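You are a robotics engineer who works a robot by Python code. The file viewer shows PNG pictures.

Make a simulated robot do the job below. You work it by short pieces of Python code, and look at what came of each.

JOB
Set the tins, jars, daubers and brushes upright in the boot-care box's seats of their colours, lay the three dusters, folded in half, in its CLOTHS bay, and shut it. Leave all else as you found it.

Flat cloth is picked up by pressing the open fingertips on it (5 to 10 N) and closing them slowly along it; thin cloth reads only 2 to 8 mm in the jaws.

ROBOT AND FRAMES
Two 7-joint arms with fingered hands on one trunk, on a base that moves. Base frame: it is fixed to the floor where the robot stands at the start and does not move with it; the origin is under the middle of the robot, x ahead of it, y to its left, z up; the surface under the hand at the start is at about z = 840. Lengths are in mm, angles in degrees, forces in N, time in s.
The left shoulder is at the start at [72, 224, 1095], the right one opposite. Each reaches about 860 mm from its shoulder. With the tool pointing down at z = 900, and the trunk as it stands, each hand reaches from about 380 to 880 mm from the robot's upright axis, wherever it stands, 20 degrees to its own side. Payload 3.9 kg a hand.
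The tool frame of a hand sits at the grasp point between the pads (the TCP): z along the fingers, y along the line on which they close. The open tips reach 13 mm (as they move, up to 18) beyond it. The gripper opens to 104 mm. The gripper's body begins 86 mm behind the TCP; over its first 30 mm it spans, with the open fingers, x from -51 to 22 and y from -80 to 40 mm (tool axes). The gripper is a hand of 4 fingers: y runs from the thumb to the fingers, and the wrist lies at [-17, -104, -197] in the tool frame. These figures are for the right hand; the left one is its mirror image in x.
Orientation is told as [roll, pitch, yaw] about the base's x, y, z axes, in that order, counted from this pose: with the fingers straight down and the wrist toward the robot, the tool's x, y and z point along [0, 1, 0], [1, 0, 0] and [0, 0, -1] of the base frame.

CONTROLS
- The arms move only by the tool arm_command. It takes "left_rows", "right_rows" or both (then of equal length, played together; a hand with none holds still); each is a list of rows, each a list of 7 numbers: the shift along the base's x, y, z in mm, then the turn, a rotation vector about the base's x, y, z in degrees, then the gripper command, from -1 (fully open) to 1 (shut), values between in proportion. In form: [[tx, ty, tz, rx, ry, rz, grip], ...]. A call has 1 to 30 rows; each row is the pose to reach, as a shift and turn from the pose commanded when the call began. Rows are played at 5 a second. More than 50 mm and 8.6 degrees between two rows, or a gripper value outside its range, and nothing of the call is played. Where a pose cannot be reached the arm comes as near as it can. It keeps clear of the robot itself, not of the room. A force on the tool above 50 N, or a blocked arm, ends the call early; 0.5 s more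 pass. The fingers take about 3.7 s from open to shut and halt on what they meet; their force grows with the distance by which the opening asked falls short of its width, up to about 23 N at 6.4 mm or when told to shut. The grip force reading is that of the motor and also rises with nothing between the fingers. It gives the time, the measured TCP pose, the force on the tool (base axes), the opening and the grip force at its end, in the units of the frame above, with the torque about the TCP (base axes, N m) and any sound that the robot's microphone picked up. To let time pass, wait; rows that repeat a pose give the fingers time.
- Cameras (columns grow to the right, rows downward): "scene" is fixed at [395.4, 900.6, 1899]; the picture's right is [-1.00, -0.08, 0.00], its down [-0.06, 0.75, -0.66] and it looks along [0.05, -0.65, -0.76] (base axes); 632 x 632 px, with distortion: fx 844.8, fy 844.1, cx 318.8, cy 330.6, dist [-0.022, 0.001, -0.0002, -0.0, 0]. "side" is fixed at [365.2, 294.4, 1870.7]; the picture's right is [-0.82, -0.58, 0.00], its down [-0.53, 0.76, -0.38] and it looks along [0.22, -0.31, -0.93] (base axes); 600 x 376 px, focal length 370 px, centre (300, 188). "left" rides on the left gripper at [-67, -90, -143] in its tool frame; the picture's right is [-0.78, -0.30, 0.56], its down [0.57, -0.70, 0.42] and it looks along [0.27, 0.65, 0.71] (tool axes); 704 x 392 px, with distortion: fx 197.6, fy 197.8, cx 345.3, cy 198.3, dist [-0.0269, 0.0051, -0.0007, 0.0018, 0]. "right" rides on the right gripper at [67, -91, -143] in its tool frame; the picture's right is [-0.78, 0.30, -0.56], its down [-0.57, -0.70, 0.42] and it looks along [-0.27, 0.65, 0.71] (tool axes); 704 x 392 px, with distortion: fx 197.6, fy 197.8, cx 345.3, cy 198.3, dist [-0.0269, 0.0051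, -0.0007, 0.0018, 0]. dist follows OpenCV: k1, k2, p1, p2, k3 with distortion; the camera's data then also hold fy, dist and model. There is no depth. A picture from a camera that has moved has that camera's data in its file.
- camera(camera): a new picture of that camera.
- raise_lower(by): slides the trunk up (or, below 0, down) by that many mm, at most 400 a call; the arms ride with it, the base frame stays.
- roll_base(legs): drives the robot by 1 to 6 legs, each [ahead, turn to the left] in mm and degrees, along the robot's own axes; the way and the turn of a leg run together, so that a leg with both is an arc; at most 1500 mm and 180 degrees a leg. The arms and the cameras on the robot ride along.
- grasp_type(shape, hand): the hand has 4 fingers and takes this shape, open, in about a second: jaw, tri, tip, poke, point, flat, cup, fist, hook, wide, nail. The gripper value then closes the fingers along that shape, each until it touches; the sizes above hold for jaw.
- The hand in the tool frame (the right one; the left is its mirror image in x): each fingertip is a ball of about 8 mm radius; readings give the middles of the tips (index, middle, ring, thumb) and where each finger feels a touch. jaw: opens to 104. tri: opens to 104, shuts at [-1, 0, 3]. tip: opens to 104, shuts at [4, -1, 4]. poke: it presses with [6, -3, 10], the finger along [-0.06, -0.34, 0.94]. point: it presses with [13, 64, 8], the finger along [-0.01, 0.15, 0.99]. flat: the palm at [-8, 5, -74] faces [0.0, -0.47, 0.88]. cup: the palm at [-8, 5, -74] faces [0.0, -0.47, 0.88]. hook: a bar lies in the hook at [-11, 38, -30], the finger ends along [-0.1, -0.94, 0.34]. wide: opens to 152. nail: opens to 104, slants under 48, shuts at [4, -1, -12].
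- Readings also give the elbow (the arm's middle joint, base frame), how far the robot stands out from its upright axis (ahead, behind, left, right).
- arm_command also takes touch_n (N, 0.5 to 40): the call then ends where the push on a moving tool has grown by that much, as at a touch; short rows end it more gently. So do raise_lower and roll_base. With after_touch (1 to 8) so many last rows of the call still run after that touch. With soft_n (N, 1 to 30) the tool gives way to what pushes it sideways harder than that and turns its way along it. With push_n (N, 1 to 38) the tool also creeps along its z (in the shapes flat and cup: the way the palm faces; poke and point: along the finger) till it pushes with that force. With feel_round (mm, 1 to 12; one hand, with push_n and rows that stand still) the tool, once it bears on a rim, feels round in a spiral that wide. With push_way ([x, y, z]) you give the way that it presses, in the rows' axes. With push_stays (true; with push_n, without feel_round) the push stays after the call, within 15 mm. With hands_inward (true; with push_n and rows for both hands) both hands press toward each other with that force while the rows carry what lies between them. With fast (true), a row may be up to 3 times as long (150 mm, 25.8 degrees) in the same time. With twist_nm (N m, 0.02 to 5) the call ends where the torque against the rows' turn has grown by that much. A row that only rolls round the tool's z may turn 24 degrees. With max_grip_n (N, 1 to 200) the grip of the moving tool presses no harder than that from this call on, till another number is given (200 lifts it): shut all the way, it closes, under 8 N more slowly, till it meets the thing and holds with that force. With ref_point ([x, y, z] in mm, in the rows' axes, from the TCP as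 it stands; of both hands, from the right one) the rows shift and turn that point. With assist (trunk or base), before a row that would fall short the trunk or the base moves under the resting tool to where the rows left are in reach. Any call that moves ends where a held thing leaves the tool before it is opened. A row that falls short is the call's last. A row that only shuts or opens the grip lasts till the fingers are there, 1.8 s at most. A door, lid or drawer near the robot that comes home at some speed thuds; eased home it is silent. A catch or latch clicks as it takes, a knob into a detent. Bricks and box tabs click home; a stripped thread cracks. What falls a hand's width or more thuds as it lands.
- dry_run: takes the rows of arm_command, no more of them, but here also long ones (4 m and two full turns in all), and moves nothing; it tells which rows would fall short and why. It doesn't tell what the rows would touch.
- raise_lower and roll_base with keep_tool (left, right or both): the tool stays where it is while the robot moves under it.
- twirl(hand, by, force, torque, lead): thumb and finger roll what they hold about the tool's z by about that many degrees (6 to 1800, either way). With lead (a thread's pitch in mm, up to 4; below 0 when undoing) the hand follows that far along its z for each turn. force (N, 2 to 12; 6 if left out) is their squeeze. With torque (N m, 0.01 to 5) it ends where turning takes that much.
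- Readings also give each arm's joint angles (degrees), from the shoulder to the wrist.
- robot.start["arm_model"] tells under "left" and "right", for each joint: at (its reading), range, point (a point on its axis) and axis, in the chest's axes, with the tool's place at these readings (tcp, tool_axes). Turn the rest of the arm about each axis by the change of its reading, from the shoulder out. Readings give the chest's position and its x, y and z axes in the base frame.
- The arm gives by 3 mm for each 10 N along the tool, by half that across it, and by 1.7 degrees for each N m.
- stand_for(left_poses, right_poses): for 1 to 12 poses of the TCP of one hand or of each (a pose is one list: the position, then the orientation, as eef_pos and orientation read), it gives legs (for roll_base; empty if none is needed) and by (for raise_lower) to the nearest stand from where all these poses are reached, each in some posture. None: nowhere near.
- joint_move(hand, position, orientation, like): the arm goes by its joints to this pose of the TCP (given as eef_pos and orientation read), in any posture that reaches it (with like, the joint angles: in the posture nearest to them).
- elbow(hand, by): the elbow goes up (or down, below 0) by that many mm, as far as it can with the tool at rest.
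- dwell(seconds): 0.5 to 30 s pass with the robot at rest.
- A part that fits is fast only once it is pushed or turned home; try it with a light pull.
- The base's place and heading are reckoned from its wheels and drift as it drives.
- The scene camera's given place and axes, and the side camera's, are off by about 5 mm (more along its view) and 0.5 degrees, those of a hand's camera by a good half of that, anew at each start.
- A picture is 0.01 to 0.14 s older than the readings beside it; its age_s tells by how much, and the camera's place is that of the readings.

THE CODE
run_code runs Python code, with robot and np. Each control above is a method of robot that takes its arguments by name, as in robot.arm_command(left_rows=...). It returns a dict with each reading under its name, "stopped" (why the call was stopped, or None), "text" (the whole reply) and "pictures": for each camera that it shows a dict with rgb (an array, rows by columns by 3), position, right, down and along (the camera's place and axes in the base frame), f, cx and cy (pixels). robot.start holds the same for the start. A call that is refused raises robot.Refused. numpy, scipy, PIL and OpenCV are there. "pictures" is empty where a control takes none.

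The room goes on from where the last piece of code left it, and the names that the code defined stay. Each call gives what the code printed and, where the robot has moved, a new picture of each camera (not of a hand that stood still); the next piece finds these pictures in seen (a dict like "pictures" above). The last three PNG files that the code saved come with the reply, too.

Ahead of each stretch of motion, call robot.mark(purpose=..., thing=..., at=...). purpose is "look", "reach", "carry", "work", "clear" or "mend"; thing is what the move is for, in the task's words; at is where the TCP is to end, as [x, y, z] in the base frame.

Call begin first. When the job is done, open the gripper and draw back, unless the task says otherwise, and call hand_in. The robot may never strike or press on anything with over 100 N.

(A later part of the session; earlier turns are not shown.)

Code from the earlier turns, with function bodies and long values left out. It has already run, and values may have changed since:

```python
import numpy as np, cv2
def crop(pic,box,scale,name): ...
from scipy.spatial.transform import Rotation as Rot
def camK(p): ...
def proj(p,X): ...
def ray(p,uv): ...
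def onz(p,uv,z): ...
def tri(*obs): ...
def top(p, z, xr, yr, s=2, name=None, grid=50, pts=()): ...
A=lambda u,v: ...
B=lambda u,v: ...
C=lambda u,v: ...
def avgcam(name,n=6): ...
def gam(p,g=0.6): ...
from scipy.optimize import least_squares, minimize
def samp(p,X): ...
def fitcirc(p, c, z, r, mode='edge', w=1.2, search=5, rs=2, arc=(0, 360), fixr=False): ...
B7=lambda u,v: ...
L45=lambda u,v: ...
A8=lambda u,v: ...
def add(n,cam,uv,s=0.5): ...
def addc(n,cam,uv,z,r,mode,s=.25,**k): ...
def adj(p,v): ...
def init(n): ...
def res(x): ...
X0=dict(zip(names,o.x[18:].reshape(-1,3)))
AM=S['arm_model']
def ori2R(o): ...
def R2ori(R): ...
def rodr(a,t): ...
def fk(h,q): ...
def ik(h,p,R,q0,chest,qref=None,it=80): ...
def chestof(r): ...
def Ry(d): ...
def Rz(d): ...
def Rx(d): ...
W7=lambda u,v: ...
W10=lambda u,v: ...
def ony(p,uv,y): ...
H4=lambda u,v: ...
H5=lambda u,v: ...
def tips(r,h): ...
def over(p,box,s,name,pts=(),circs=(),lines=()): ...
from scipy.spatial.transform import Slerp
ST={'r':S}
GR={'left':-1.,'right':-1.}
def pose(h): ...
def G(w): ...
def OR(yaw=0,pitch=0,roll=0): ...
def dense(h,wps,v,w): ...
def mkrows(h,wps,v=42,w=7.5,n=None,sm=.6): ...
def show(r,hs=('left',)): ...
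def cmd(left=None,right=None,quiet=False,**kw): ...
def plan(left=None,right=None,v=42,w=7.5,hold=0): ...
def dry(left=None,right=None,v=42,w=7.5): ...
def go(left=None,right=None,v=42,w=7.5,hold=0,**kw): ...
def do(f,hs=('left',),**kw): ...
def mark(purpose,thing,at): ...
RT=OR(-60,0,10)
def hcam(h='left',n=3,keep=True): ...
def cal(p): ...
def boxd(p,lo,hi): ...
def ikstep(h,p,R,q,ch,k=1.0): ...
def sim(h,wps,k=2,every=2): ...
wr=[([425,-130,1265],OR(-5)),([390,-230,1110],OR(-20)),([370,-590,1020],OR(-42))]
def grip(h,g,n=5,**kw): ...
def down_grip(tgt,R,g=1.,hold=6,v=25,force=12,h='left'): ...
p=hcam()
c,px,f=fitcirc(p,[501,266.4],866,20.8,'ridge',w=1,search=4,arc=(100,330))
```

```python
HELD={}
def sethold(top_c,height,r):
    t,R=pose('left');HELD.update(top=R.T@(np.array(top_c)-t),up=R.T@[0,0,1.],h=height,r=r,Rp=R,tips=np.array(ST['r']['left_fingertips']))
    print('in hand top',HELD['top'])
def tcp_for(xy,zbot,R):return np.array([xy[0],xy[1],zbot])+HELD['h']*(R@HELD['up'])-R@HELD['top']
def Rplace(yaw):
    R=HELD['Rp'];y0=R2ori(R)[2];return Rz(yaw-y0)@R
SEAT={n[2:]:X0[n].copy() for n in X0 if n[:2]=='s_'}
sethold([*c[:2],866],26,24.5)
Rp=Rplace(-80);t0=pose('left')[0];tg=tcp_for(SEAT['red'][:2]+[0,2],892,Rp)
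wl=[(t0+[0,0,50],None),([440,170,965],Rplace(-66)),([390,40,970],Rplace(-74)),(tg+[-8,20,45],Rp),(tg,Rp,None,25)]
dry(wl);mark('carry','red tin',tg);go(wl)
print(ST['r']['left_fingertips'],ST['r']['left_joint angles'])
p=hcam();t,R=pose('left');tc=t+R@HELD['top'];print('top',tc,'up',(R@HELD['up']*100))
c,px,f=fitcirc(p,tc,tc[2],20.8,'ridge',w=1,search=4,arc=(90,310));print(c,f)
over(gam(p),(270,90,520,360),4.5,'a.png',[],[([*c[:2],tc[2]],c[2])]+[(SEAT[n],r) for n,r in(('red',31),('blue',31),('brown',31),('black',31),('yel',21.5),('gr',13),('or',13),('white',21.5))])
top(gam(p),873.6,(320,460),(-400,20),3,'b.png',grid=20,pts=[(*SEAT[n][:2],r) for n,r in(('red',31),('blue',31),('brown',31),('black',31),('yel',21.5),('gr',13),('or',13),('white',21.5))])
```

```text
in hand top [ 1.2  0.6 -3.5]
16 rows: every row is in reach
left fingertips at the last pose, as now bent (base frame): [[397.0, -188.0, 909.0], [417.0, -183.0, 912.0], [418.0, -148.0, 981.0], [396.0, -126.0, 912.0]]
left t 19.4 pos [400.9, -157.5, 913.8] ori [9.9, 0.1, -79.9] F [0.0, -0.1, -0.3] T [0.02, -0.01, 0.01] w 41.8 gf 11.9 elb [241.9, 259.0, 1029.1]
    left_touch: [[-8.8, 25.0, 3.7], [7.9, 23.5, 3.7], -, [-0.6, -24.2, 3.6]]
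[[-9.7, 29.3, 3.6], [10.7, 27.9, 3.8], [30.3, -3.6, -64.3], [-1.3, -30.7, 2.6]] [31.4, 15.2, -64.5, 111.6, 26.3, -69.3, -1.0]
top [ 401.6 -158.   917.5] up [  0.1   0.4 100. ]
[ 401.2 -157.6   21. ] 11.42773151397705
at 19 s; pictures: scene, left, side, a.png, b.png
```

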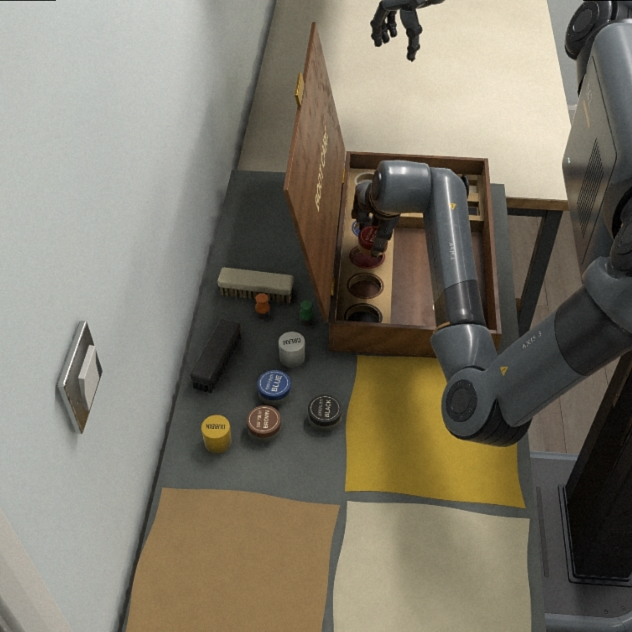

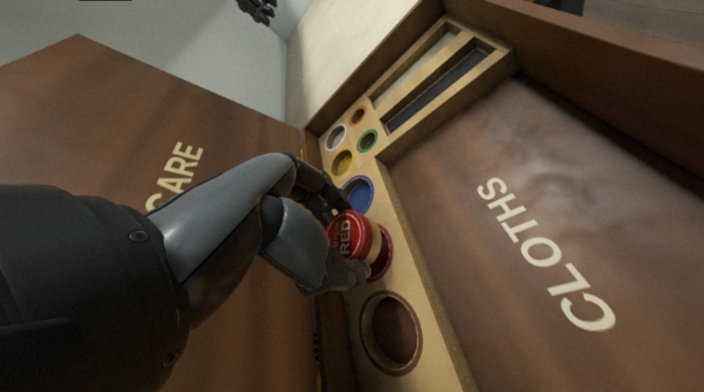

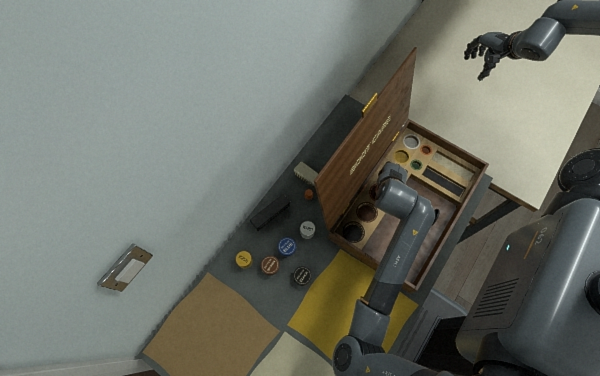

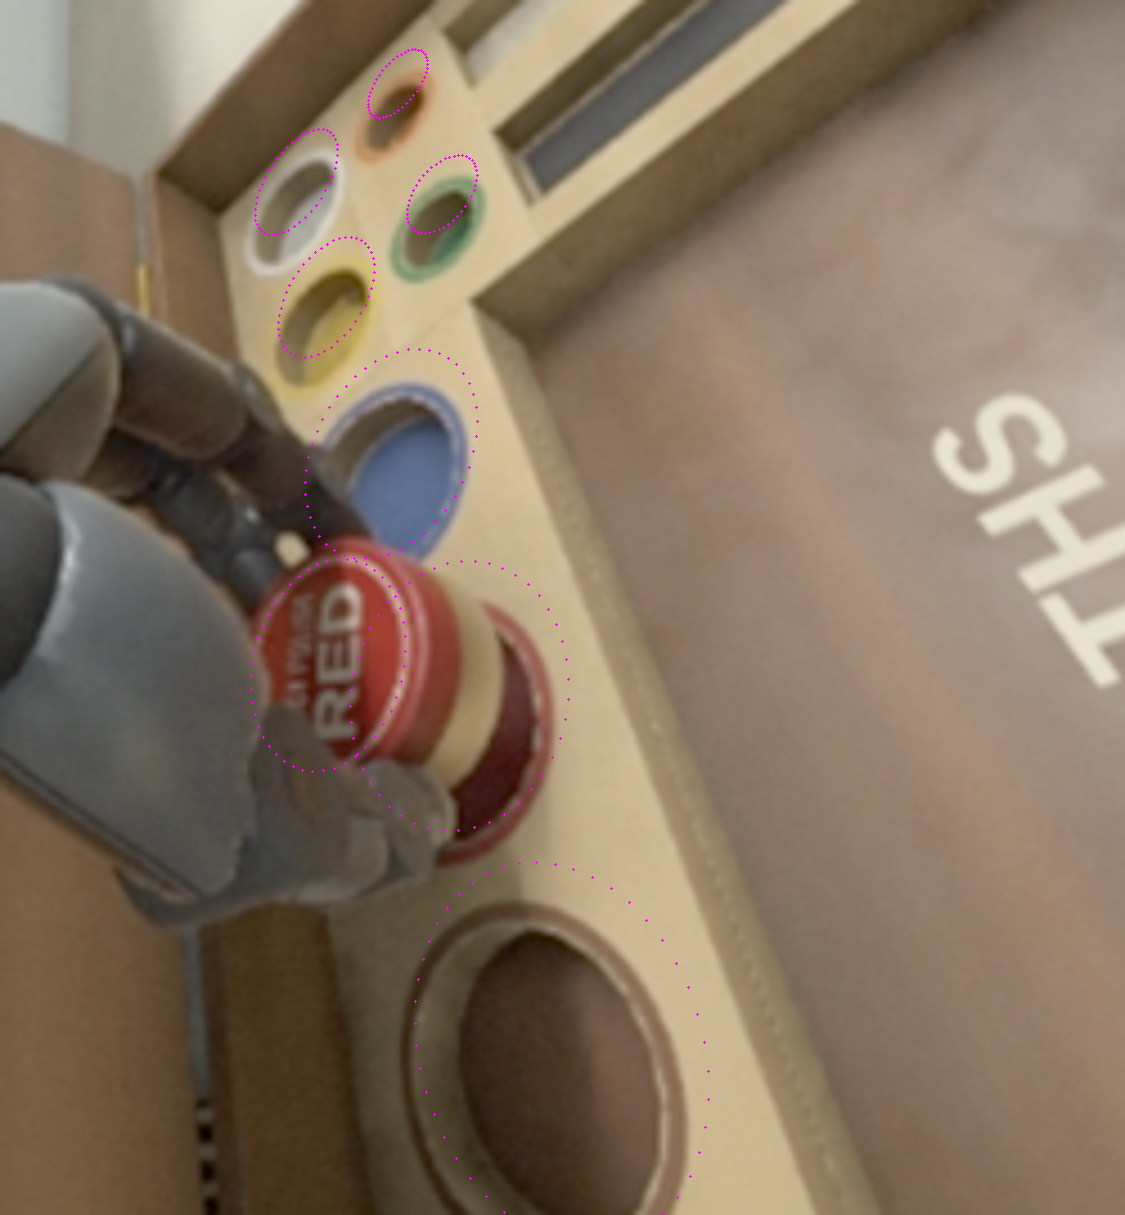

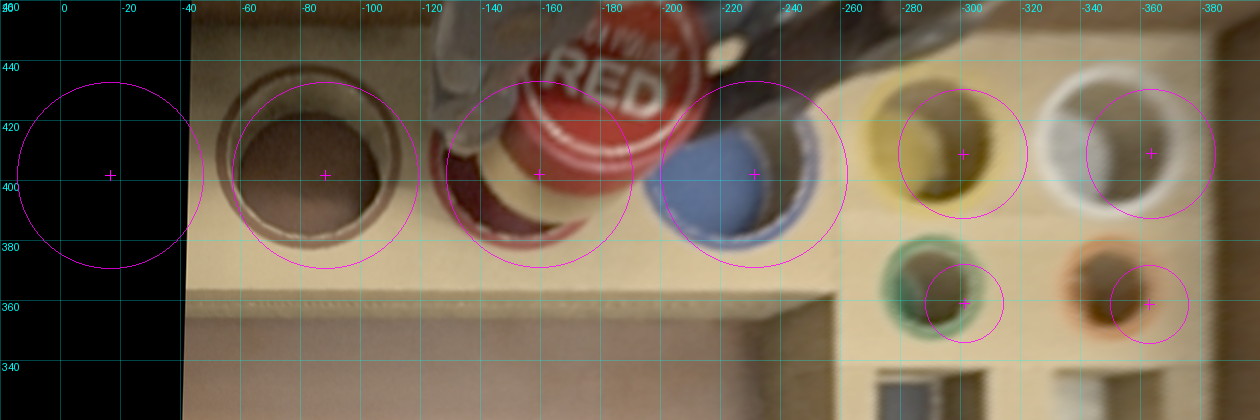

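```python
RR={'red':31,'blue':31,'brown':31,'black':31,'yel':21.5,'gr':17.8,'or':13,'white':26.5}
def ringobs(p,guess,z,arcs={}):
    out={}
    for n,g in guess.items():
        c,px,f=fitcirc(p,g,z,RR[n]*g[2] if len(g)>2 else RR[n],'edge',w=.9,search=2,rs=0,arc=arcs.get(n,(0,360)));out[n]=(c,px);print(n,c,round(f,1))
    return out
ob=ringobs(p,{'brown':(408,-83,.985),'red':(408,-153,.985),'blue':(407,-222,.98),'yel':(413,-290,.97),'white':(413,-350,.97),'gr':(364,-290,.97),'or':(364,-350,.97)},873.6,{'red':(80,210),'blue':(130,290)})
def pnp(p,ob,sig=(4,4,4,.5,.5,.5),wts={}):
    def f(v):
        q=adj(p,v);return np.r_[v/np.array(sig),np.concatenate([(proj(q,SEAT[n])-ob[n][1])/wts.get(n,.3) for n in ob])]
    o=least_squares(f,np.zeros(6));print('pnp',np.round(o.x,2).tolist(),'res',o.fun[6:]);return o.x
v=pnp(p,ob,wts={'red':1,'blue':.8})
def told(p,v,X): # world point -> told frame of this view
    R=Rot.from_rotvec(np.radians(v[3:])).as_matrix();return p['position']+R.T@(np.array(X)-p['position']-v[:3])
for n in SEAT:print(n,told(p,v,SEAT[n]))
q=adj(p,v)
top(gam(q),873.6,(320,460),(-400,20),3,'b.png',grid=20,pts=[(*SEAT[n][:2],RR[n]) for n in RR])
```

```text
brown [407.9 -82.7  30.9] 8.0
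red [ 407.2 -153.5   30.5] 8.7
blue [ 406.7 -223.    30.2] 9.4
yel [ 413.  -290.2   20.8] 7.7
white [ 413.  -350.4   25.7] 5.4
gr [ 364.3 -290.8   17.5] 8.1
or [ 363.7 -349.4   12.4] 7.2
pnp [-6.37, -3.41, 1.98, -0.73, 0.26, -0.05] res [ 0.2 -0.1 -0.1  0.4 -0.1  0.1 -0.3 -0.1  0.3 -0.1  0.1  0.  -0.3 -0. ]
white [ 416.2 -358.1  868.7]
yel [ 415.9 -295.4  869.5]
blue [ 409.1 -225.7  870.3]
red [ 409.  -154.1  871.2]
brown [408.8 -82.7 872.2]
or [ 365.8 -357.6  868.4]
gr [ 366.  -296.   869.3]
black [408.8 -11.3 873.1]
at 19 s; pictures: b.png
```

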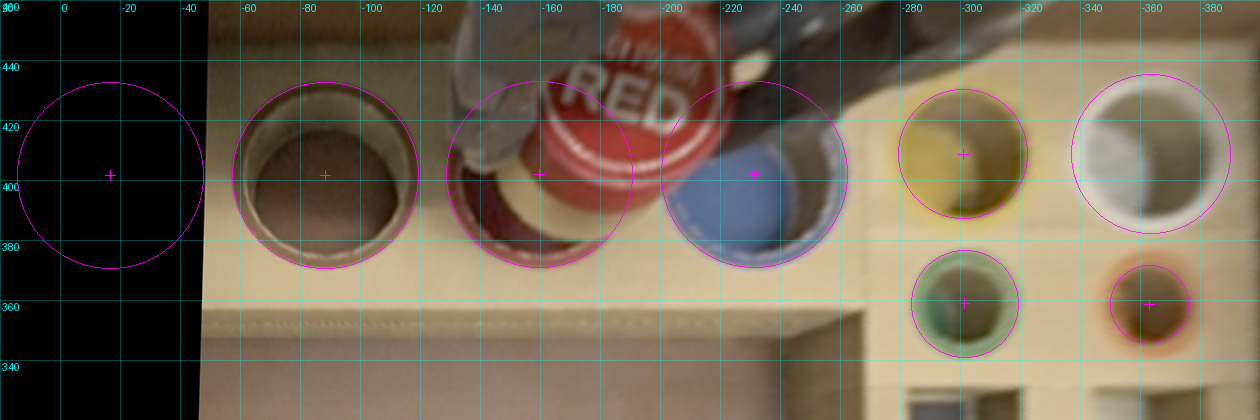

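```python
def insert(dx,dy,gap,depth,touch=3,rv=(0,0,0),h='left'):
    g=GR[h];rv=np.array(rv,float)
    rows=[[dx*.6,dy*.6,-(gap-4)*.3,*(rv*.6),g],[dx,dy,-(gap-4)*.7,*rv,g],[dx,dy,-(gap-4),*rv,g]]
    z=gap-4
    while z<gap+depth-.01:
        z=min(z+2.5,gap+depth);rows.append([dx,dy,-z,*rv,g])
    t0=pose(h)[0];r=cmd(**{h:rows},touch_n=touch);d=pose(h)[0]-t0;print('moved',d,'into seat',round(-d[2]-gap,1));return r
mark('carry','red tin',pose('left')[0]+[7.8,3.6,-29])
insert(7.8,3.6,20.3,9)
p=hcam();over(gam(p),(290,160,430,320),6,'a.png')
```

```text
STOPPED: stopped in row 9 (left hand): the force on the tool changed by as much as was asked; the commanded pose now lies on the row's line, as far along as the tool got
left t 21.9 pos [408.8, -153.9, 887.7] ori [9.8, 0.0, -80.0] F [0.0, 0.1, 1.0] T [-0.04, 0.02, 0.0] w 41.8 gf 11.4 elb [237.1, 263.0, 1026.1]
    left_touch: [[-8.8, 25.9, 6.2], [8.8, 22.7, 4.0], -, [-0.2, -25.1, 3.0]]
moved [  7.9   3.6 -26.1] into seat 5.8
at 22 s; pictures: scene, left, side, a.png
```

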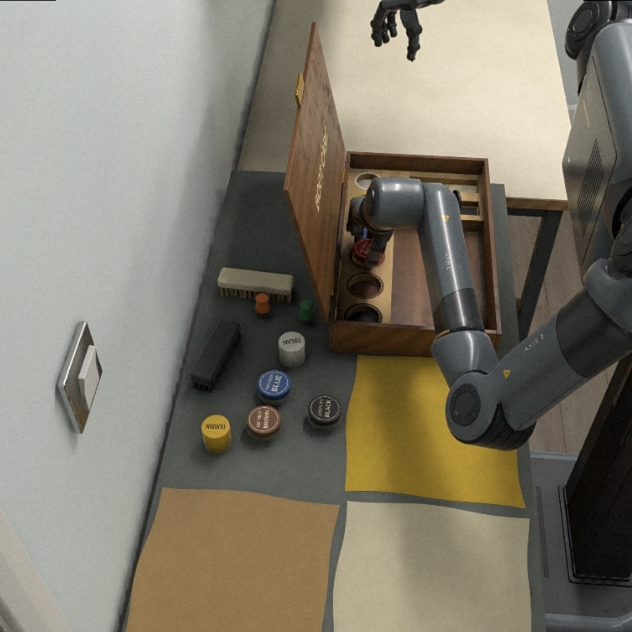

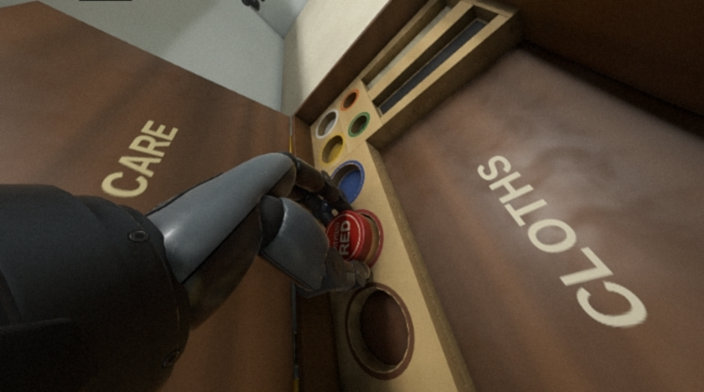

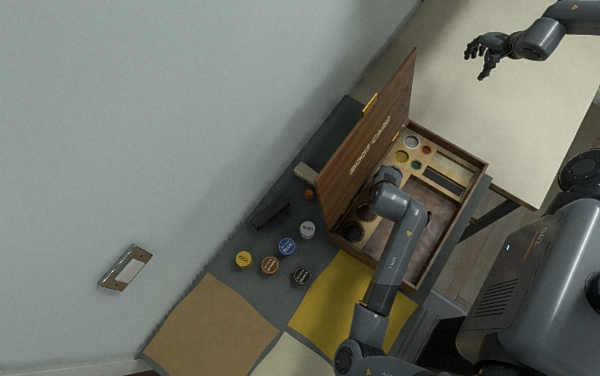

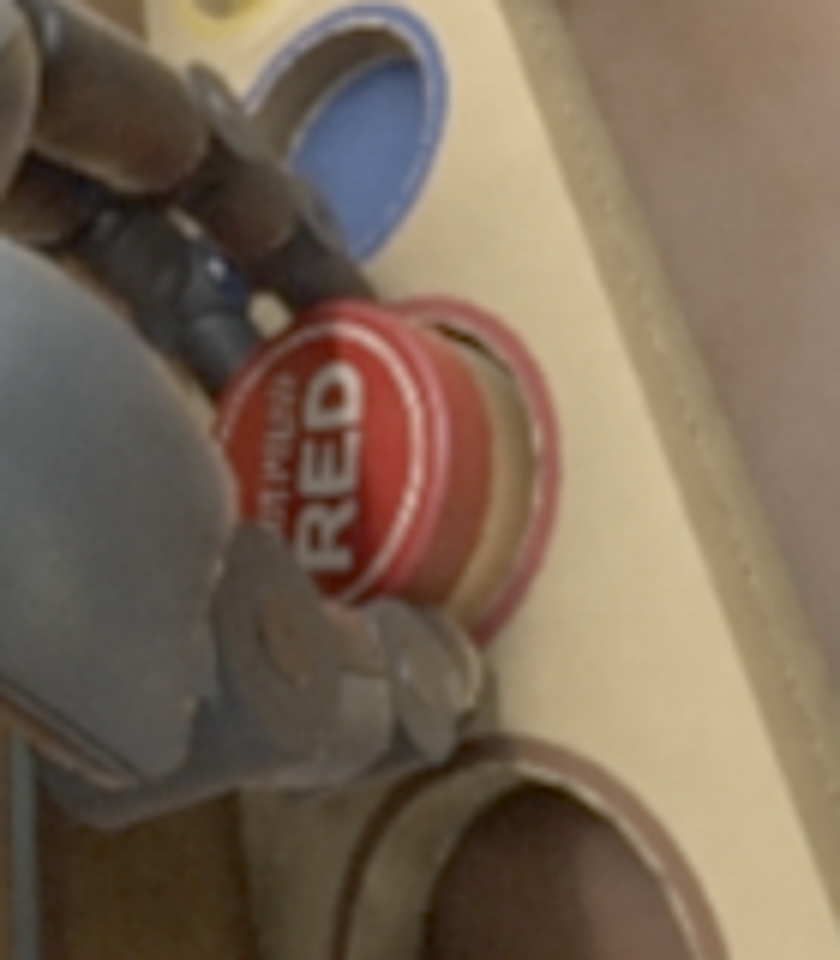

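```python
mark('clear','red tin',pose('left')[0]+[0,0,2])
cmd(left=[[0,0,.5,0,0,0,G(54)],[0,0,1,0,0,0,G(54)],[0,0,1.5,0,0,0,G(54)],[0,0,2,0,0,0,G(54)]])
p=hcam();over(gam(p),(290,160,430,320),6,'a.png')
for z in (880,883,886,889):print(z,fitcirc(p,[409,-154],z,20.8,'ridge',w=1,search=4,arc=(90,310))[::2])
```

```text
left t 23.7 pos [408.6, -153.4, 889.4] ori [9.9, 0.0, -80.0] F [-0.1, -0.2, 0.2] T [0.02, -0.01, 0.01] w 54.4 gf 0.0 elb [236.9, 262.8, 1027.0]
880 (array([ 412.7, -155.2,   21.3]), np.float64(11.337902069091797))
883 (array([ 410.2, -153.6,   20.8]), np.float64(11.393731117248535))
886 (array([ 408. , -152. ,   20.4]), np.float64(11.451051712036133))
889 (array([ 405.6, -150.3,   19.9]), np.float64(11.503646850585938))
at 24 s; pictures: scene, left, side, a.png
```

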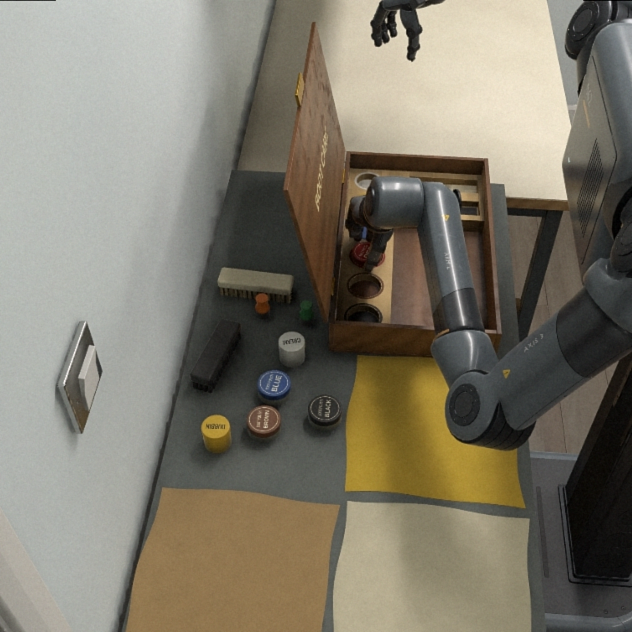

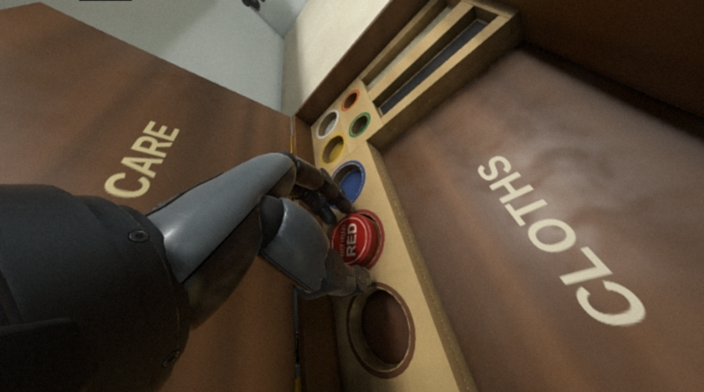

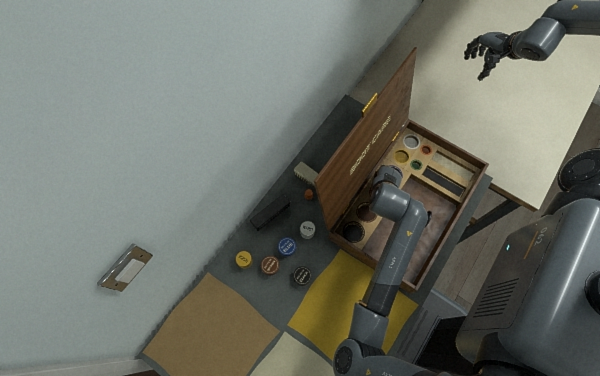

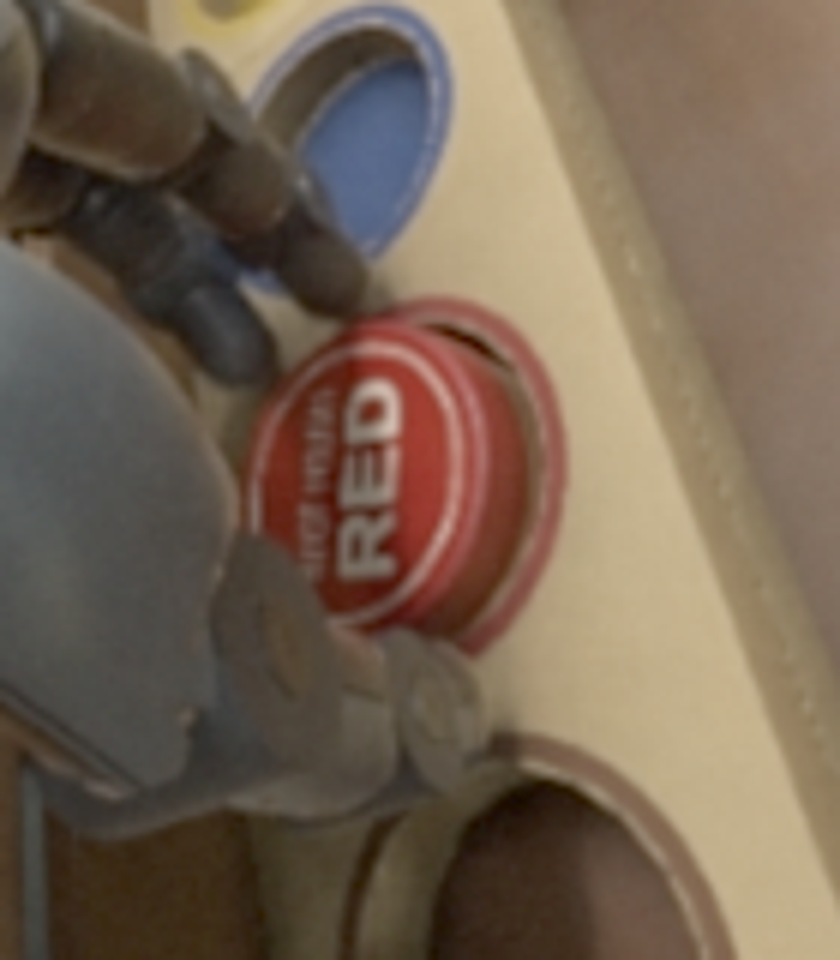

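```python
def to_pick(thing,xy,R,wopen,zh=910,via=None):
    t0,Rn=pose('left');y0=R2ori(Rn)[2];y1=R2ori(R)[2]
    sl=Slerp([0,1],Rot.from_matrix([Rn,R]))
    wl=[(t0+[-4,3,45],None,None,30),([min(t0[0],385),min(t0[1]+70,20),968],sl(.1).as_matrix(),G(wopen)),([395,70,972],sl(.55).as_matrix())]+(via or [])+[([xy[0]-12,xy[1]+3,zh+40],R),([xy[0],xy[1],zh],R,None,28)]
    r=robot.dry_run(left_rows=plan(wl)['left'].tolist())
    if 'every row' not in r['text']:print(r['text']);return None
    mark('reach',thing,[xy[0],xy[1],zh]);return go(wl)
def see_tin(n,guess):
    p=hcam();c,px,f=fitcirc(p,guess,866,20.8,'ridge',w=1,search=5);print(n,c,round(f,1))
    over(gam(p),(260,140,480,330),4,'a.png',p['tips'],[([*c[:2],866],c[2])]);return c
RT=OR(-22,0,10)
to_pick('blue tin',[534,126],RT,66)
c=see_tin('blue',[534,126])
```

```text
left t 27.0 pos [533.8, 126.0, 909.8] ori [10.1, -0.1, -22.1] F [0.1, 0.2, 0.0] T [-0.03, 0.01, -0.01] w 65.5 gf 0.0 elb [167.0, 364.0, 1029.0]
blue [533.8 126.8  20.8] 11.3
at 27 s; pictures: scene, left, side, a.png
```

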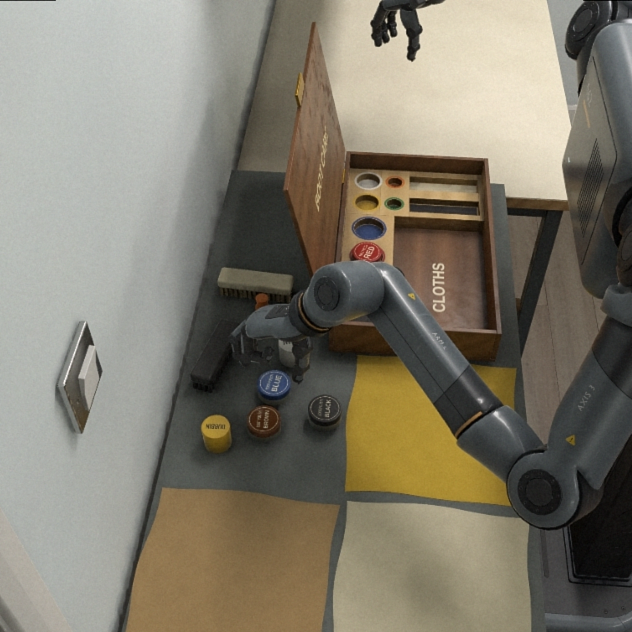

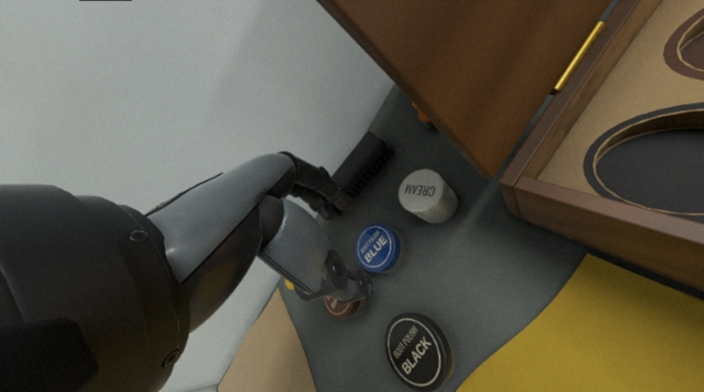

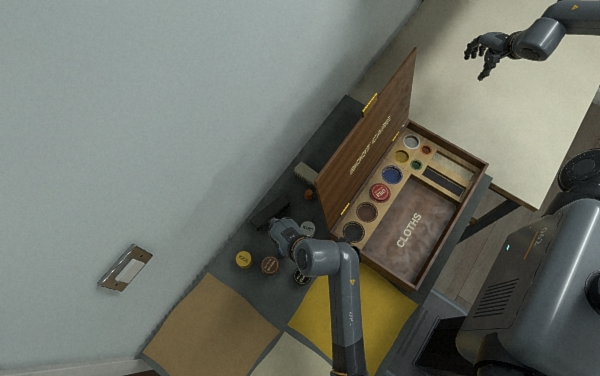

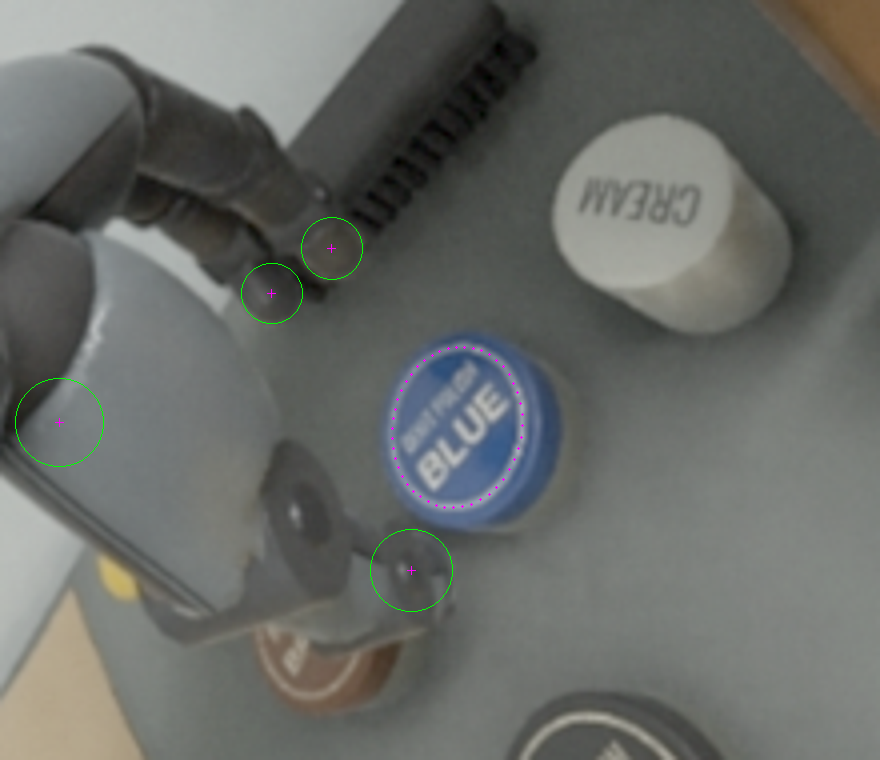

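```python
def pick_tin(n,c,R):
    tg=np.array([c[0],c[1],860.])-3.7*R[:,2];mark('reach',n+' tin',tg)
    r=down_grip(tg,R,hold=2)
    p=hcam();yaw=R2ori(R)[2]
    c2,px,f=fitcirc(p,c,866,20.8,'ridge',w=1,search=3,arc=(160+yaw,390+yaw));print(c2,round(f,1))
    sethold([*c2[:2],866],26,24.5);return r
def carry(thing,xy,zb,yaw,via=None,zt=968):
    Rp=Rplace(yaw);t0,Rn=pose('left');y0=R2ori(Rn)[2];tg=tcp_for(xy,zb,Rp)
    wl=[(t0+[0,0,55],None,None,30)]+(via or [])+[([min(t0[0],440),max(t0[1],130),zt],Rplace(y0+(yaw-y0)*.35)),([388,max(40,tg[1]+45),zt+4],Rplace(y0+(yaw-y0)*.7)),([tg[0]-8,tg[1]+15,max(tg[2]+45,zt-8)],Rp),(tg,Rp,None,25)]
    r=robot.dry_run(left_rows=plan(wl)['left'].tolist())
    if 'every row' not in r['text']:print(r['text']);return None
    mark('carry',thing,tg);return go(wl)
VLAST={'v':v}
def see_tray(names,arcs={},wts={},search=3,name='b.png'):
    p=hcam();v=VLAST['v']
    for it in range(2):
        q=adj(p,v);ob={}
        for n in names:
            c,px,f=fitcirc(q,SEAT[n],873.6,RR[n],'edge',w=.9,search=search if it==0 else 1,rs=0,arc=arcs.get(n,(0,360)),fixr=n in arcs);ob[n]=(c,px)
            if it:print(n,c-[*SEAT[n][:2],RR[n]],round(f,1))
        v=pnp(p,ob,wts={n:wts.get(n,.7 if n in arcs else .3) for n in names})
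    VLAST['v']=v;q=adj(p,v)
    c=np.mean([SEAT[n] for n in names],0)
    top(gam(q),873.6,(320,460),(c[1]-150,c[1]+150),4,name,grid=0,pts=[(*SEAT[n][:2],RR[n]) for n in RR])
    return p,v
def held_top(p,r=20.8,mode='ridge',arc=(160,390),search=3):
    t,R=pose('left');tc=t+R@HELD['top'];yaw=R2ori(R)[2]
    c,px,f=fitcirc(p,tc,tc[2],r,mode,w=1,search=search,rs=0,arc=(arc[0]+yaw,arc[1]+yaw));print('held top',tc,'seen',c,round(f,1),'up',100*R@HELD['up'])
    over(gam(p),(290,160,450,320),5,'a.png',[],[([*c[:2],tc[2]],c[2])])
    return np.array([c[0],c[1],tc[2]])-HELD['h']*(R@HELD['up'])
r=pick_tin('blue',c,RT)
if r['left_finger_force']>8 and 38<r['left_grip_width']<48:
    carry('blue tin',[409,-225.5],888,-75)
    p,v=see_tray(['blue','yel','white','gr','or'],{'blue':(90,210)})
    b=held_top(p);d=told(p,v,SEAT['blue'])-b;print('to go',d)
```

```text
left t 29.8 pos [533.9, 126.2, 863.8] ori [10.2, -0.1, -22.1] F [0.1, -0.6, 0.4] T [0.06, 0.0, 0.05] w 41.0 gf 12.2 elb [155.1, 359.9, 1022.1]
    left_mean force: [0.18, 0.01, 0.14]
    left_touch: [[-8.6, 23.6, 5.2], [10.0, 21.6, 4.3], -, [0.9, -25.0, 4.2]]
    right_mean force: [-0.02, -0.5, 0.25]
[[-9.5, 29.1, 3.9], [10.8, 27.2, 3.4], [30.2, -7.8, -59.9], [0.3, -30.7, 3.5]]
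[533.  126.7  20.9] 10.7
in hand top [ 0.6 -1.  -2.1]
left t 33.6 pos [408.9, -227.0, 911.3] ori [10.3, 0.3, -74.8] F [-0.1, 0.4, -0.4] T [-0.05, -0.03, 0.0] w 41.0 gf 11.3 elb [281.0, 203.9, 1059.1]
    left_touch: [[-7.2, 23.0, 5.4], [8.8, 21.3, 3.8], -, [1.3, -25.2, 3.0]]
pnp [-6.48, -3.9, 1.99, -0.53, 0.29, -0.2] res [ 0.1 -0.2  0.1  0.3 -0.  -0.3  0.2  0.  -0.3 -0.1]
blue [0.2 0.  0. ] 9.6
yel [-0.8 -0.5 -0.7] 6.6
white [ 0.   0.3 -0.2] 6.3
gr [ 0.1 -0.1  0.2] 9.3
or [-0.1  0.1  0.1] 8.1
pnp [-6.77, -3.27, 3.02, -0.44, 0.26, -0.23] res [ 0.5 -0.9 -0.8  1.4  0.4 -0.7  0.3 -0.4 -0.2  0. ]
held top [ 408.8 -226.   913.5] seen [ 408.7 -225.9   20.6] 12.2 up [  0.   -0.7 100. ]
to go [  0.9  -0.7 -16.9]
at 34 s; pictures: scene, left, side, b.png, a.png
```

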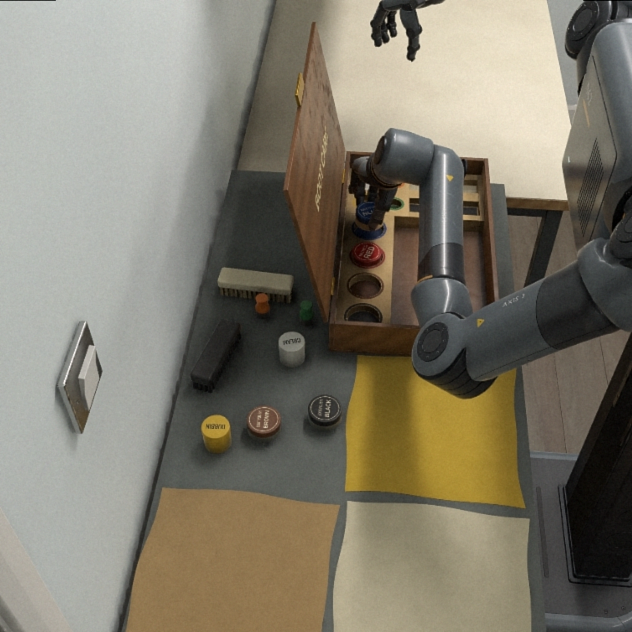

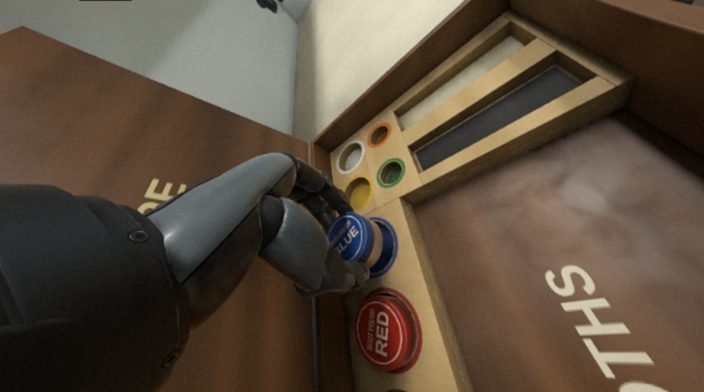

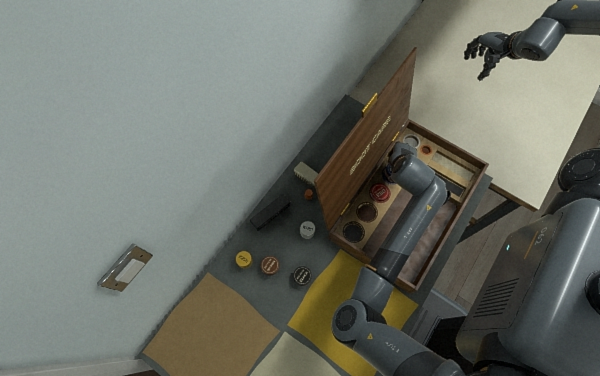

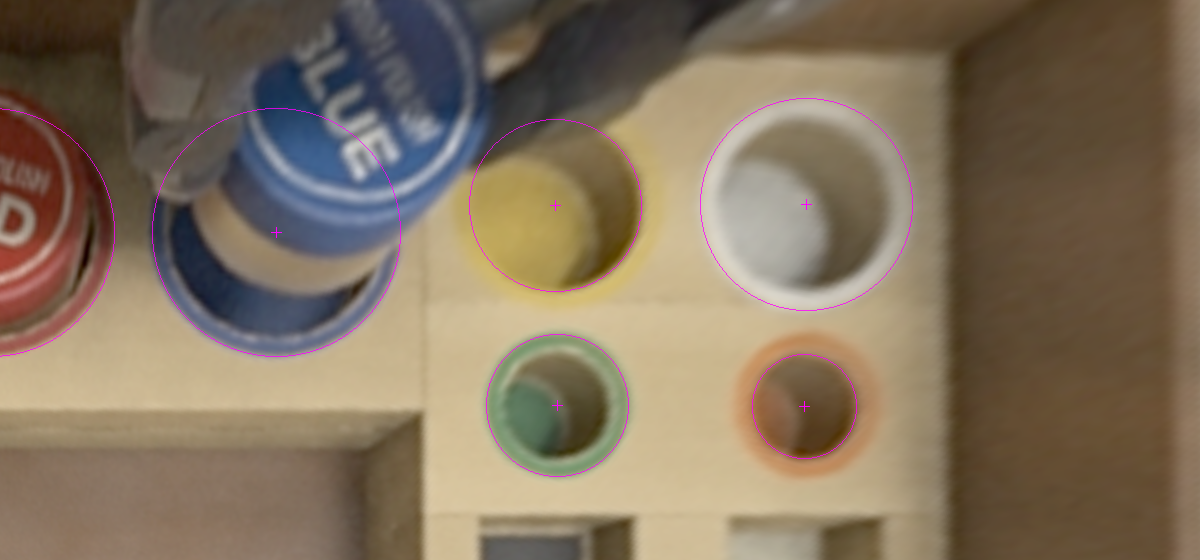

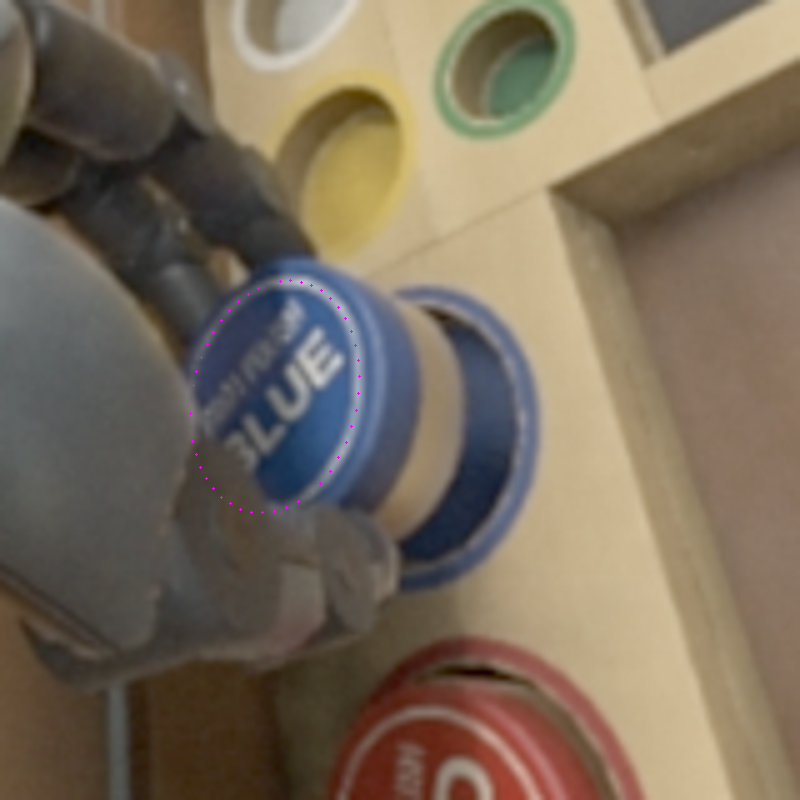

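```python
def seat_it(thing,d,depth,need,wrel,touch=3,rv=(0,0,0)):
    t0=pose('left')[0];mark('carry',thing,t0+d-[0,0,depth])
    r=insert(d[0],d[1],-d[2],depth,touch,rv);got=-(pose('left')[0]-t0)[2]+d[2]
    if got<need:print('NOT IN');return False
    mark('clear',thing,pose('left')[0]+[0,0,1.5])
    cmd(left=[[0,0,.5,0,0,0,G(wrel)],[0,0,1,0,0,0,G(wrel)],[0,0,1.5,0,0,0,G(wrel)]]);return True
def check_tin(n,p0,v0):
    p=hcam();X=told(p0,v0,SEAT[n]);yaw=R2ori(pose('left')[1])[2]
    c,px,f=fitcirc(p,X,X[2]+12,20.8,'ridge',w=1,search=4,arc=(160+yaw,390+yaw));print('seated?',c-[X[0],X[1],20.8],round(f,1))
    over(gam(p),(290,160,450,320),5,'a.png');return np.linalg.norm(c[:2]-X[:2])<3 and f>9
if seat_it('blue tin',d,7,3.5,52):print(check_tin('blue',p,v))
```

```text
left t 35.6 pos [410.3, -228.0, 888.3] ori [10.3, 0.3, -74.7] F [-0.2, 0.2, 0.2] T [-0.04, -0.01, -0.01] w 41.0 gf 11.8 elb [275.0, 204.0, 1053.9]
    left_touch: [[-9.7, 23.5, 6.0], [8.9, 21.9, 4.3], -, [1.2, -26.6, 2.8]]
moved [  1.4  -1.  -23. ] into seat 6.1
left t 37.4 pos [410.2, -227.1, 889.1] ori [10.3, 0.3, -74.7] F [0.0, -0.1, 0.0] T [0.0, -0.01, 0.01] w 52.2 gf 0.1 elb [276.1, 204.8, 1053.9]
seated? [ 2.6 -1.   0.2] 11.6
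True
at 37 s; pictures: scene, left, side, a.png
```

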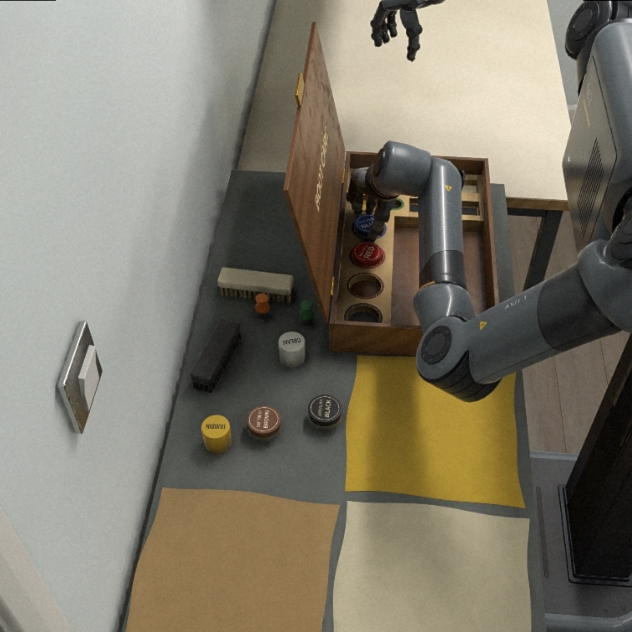

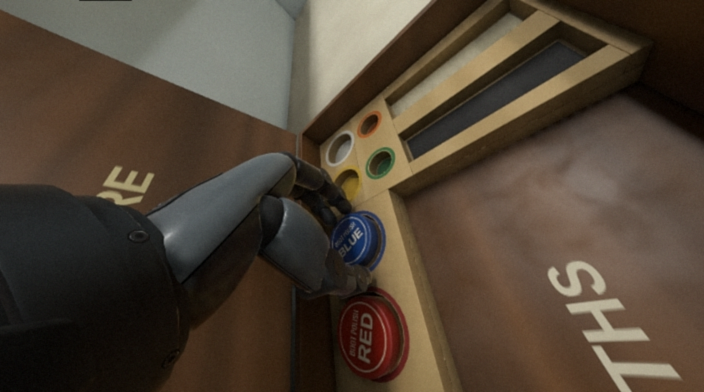

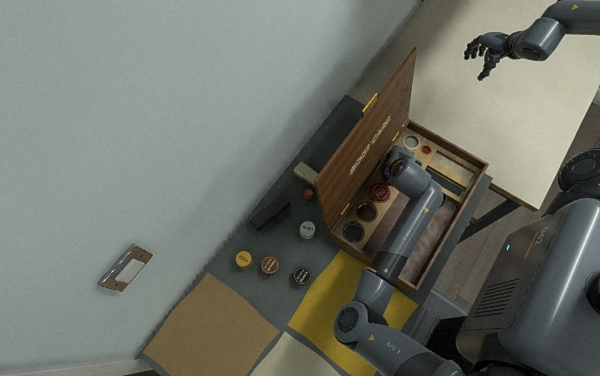

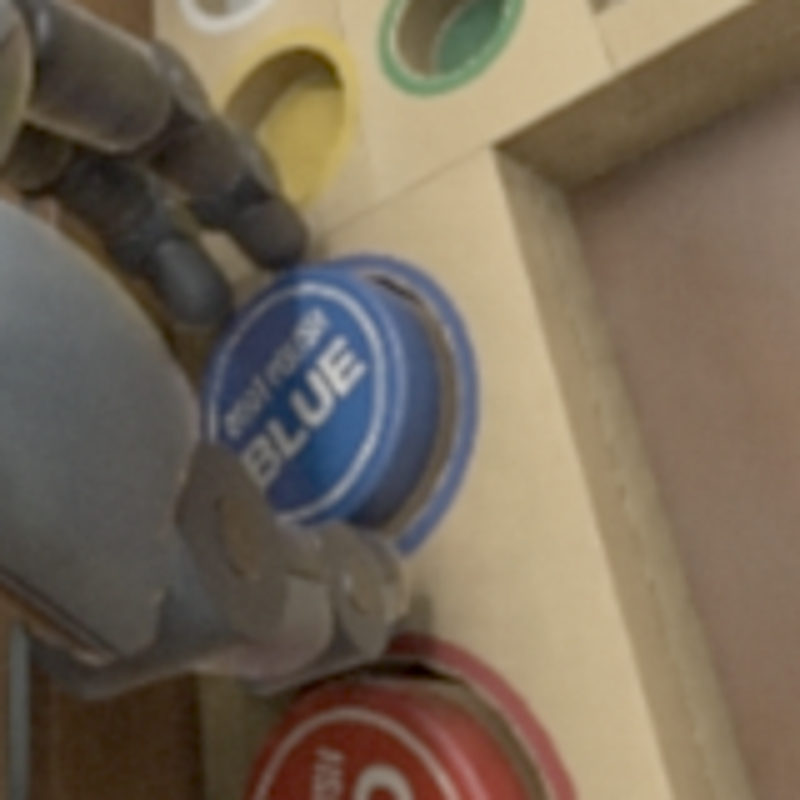

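```python
RT=OR(-55,0,10)
to_pick('brown tin',[542,193.5],RT,66)
c=see_tin('brown',[542,193.5])
if np.linalg.norm(c[:2]-[542,193.5])<4:
  r=pick_tin('brown',c,RT)
  if r['left_finger_force']>8 and 38<r['left_grip_width']<48:
    carry('brown tin',[408.5,-83],888,-78)
    p,v=see_tray(['brown','black','gr','or','yel','white'],{'brown':(90,210),'black':(150,330)},wts={'yel':.6,'white':.6})
    b=held_top(p);d=told(p,v,SEAT['brown'])-b;print('to go',d)
```

```text
left t 41.2 pos [541.9, 192.7, 910.0] ori [10.0, -0.1, -55.3] F [-0.1, 0.3, -0.1] T [-0.04, -0.03, 0.0] w 64.8 gf 0.2 elb [159.9, 439.0, 1090.0]
brown [543.  194.4  21. ] 11.8
left t 44.1 pos [542.5, 194.3, 864.1] ori [10.1, 0.0, -54.8] F [0.0, 0.1, 0.0] T [-0.01, -0.02, 0.01] w 42.2 gf 11.6 elb [155.1, 428.9, 1076.0]
    left_mean force: [0.01, 0.0, 0.13]
    left_touch: [[-7.9, 24.0, 4.7], [8.1, 22.2, 3.9], -, [-0.2, -25.0, 2.6]]
    right_mean force: [-0.12, -0.05, 0.53]
[[-8.5, 29.3, 4.4], [10.7, 26.9, 3.9], [29.5, -6.3, -61.5], [1.3, -30.1, 2.6]]
[542.5 194.9  20.8] 11.8
in hand top [ 0.7 -0.4 -1.8]
left t 47.6 pos [407.9, -83.2, 911.9] ori [9.9, -0.1, -77.8] F [0.0, 0.2, -0.5] T [-0.03, -0.01, 0.0] w 41.8 gf 11.9 elb [210.9, 317.9, 1027.2]
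    left_touch: [[-8.3, 23.7, 4.7], [7.8, 21.0, 4.2], -, [-1.2, -24.9, 2.6]]
pnp [-5.19, -2.61, 2.61, -0.72, 0.4, -0.11] res [ 0.1 -0.2  0.3  0.1 -0.3  0.5 -0.4 -0.7 -0.6 -0.3  1.8  0.2]
brown [0.2 0.1 0. ] 9.3
black [0.3 0.1 0. ] 9.6
gr [-0.2 -0.1  0.1] 7.0
or [-0.1  0.9 -0.1] 6.9
yel [-0.6  0.9 -0.2] 7.0
white [-0.   0.7  0.2] 4.6
pnp [-5.7, -2.48, 2.06, -0.81, 0.22, -0.1] res [ 0.1 -0.2  0.2  0.  -0.   0.5 -0.1 -0.5 -0.3 -0.1  0.2 -0.2]
held top [408.2 -82.7 913.8] seen [407.8 -82.3  21. ] 11.2 up [  0.3   0.2 100. ]
to go [  0.4  -1.  -16.8]
at 48 s; pictures: scene, left, side, b.png, a.png
```

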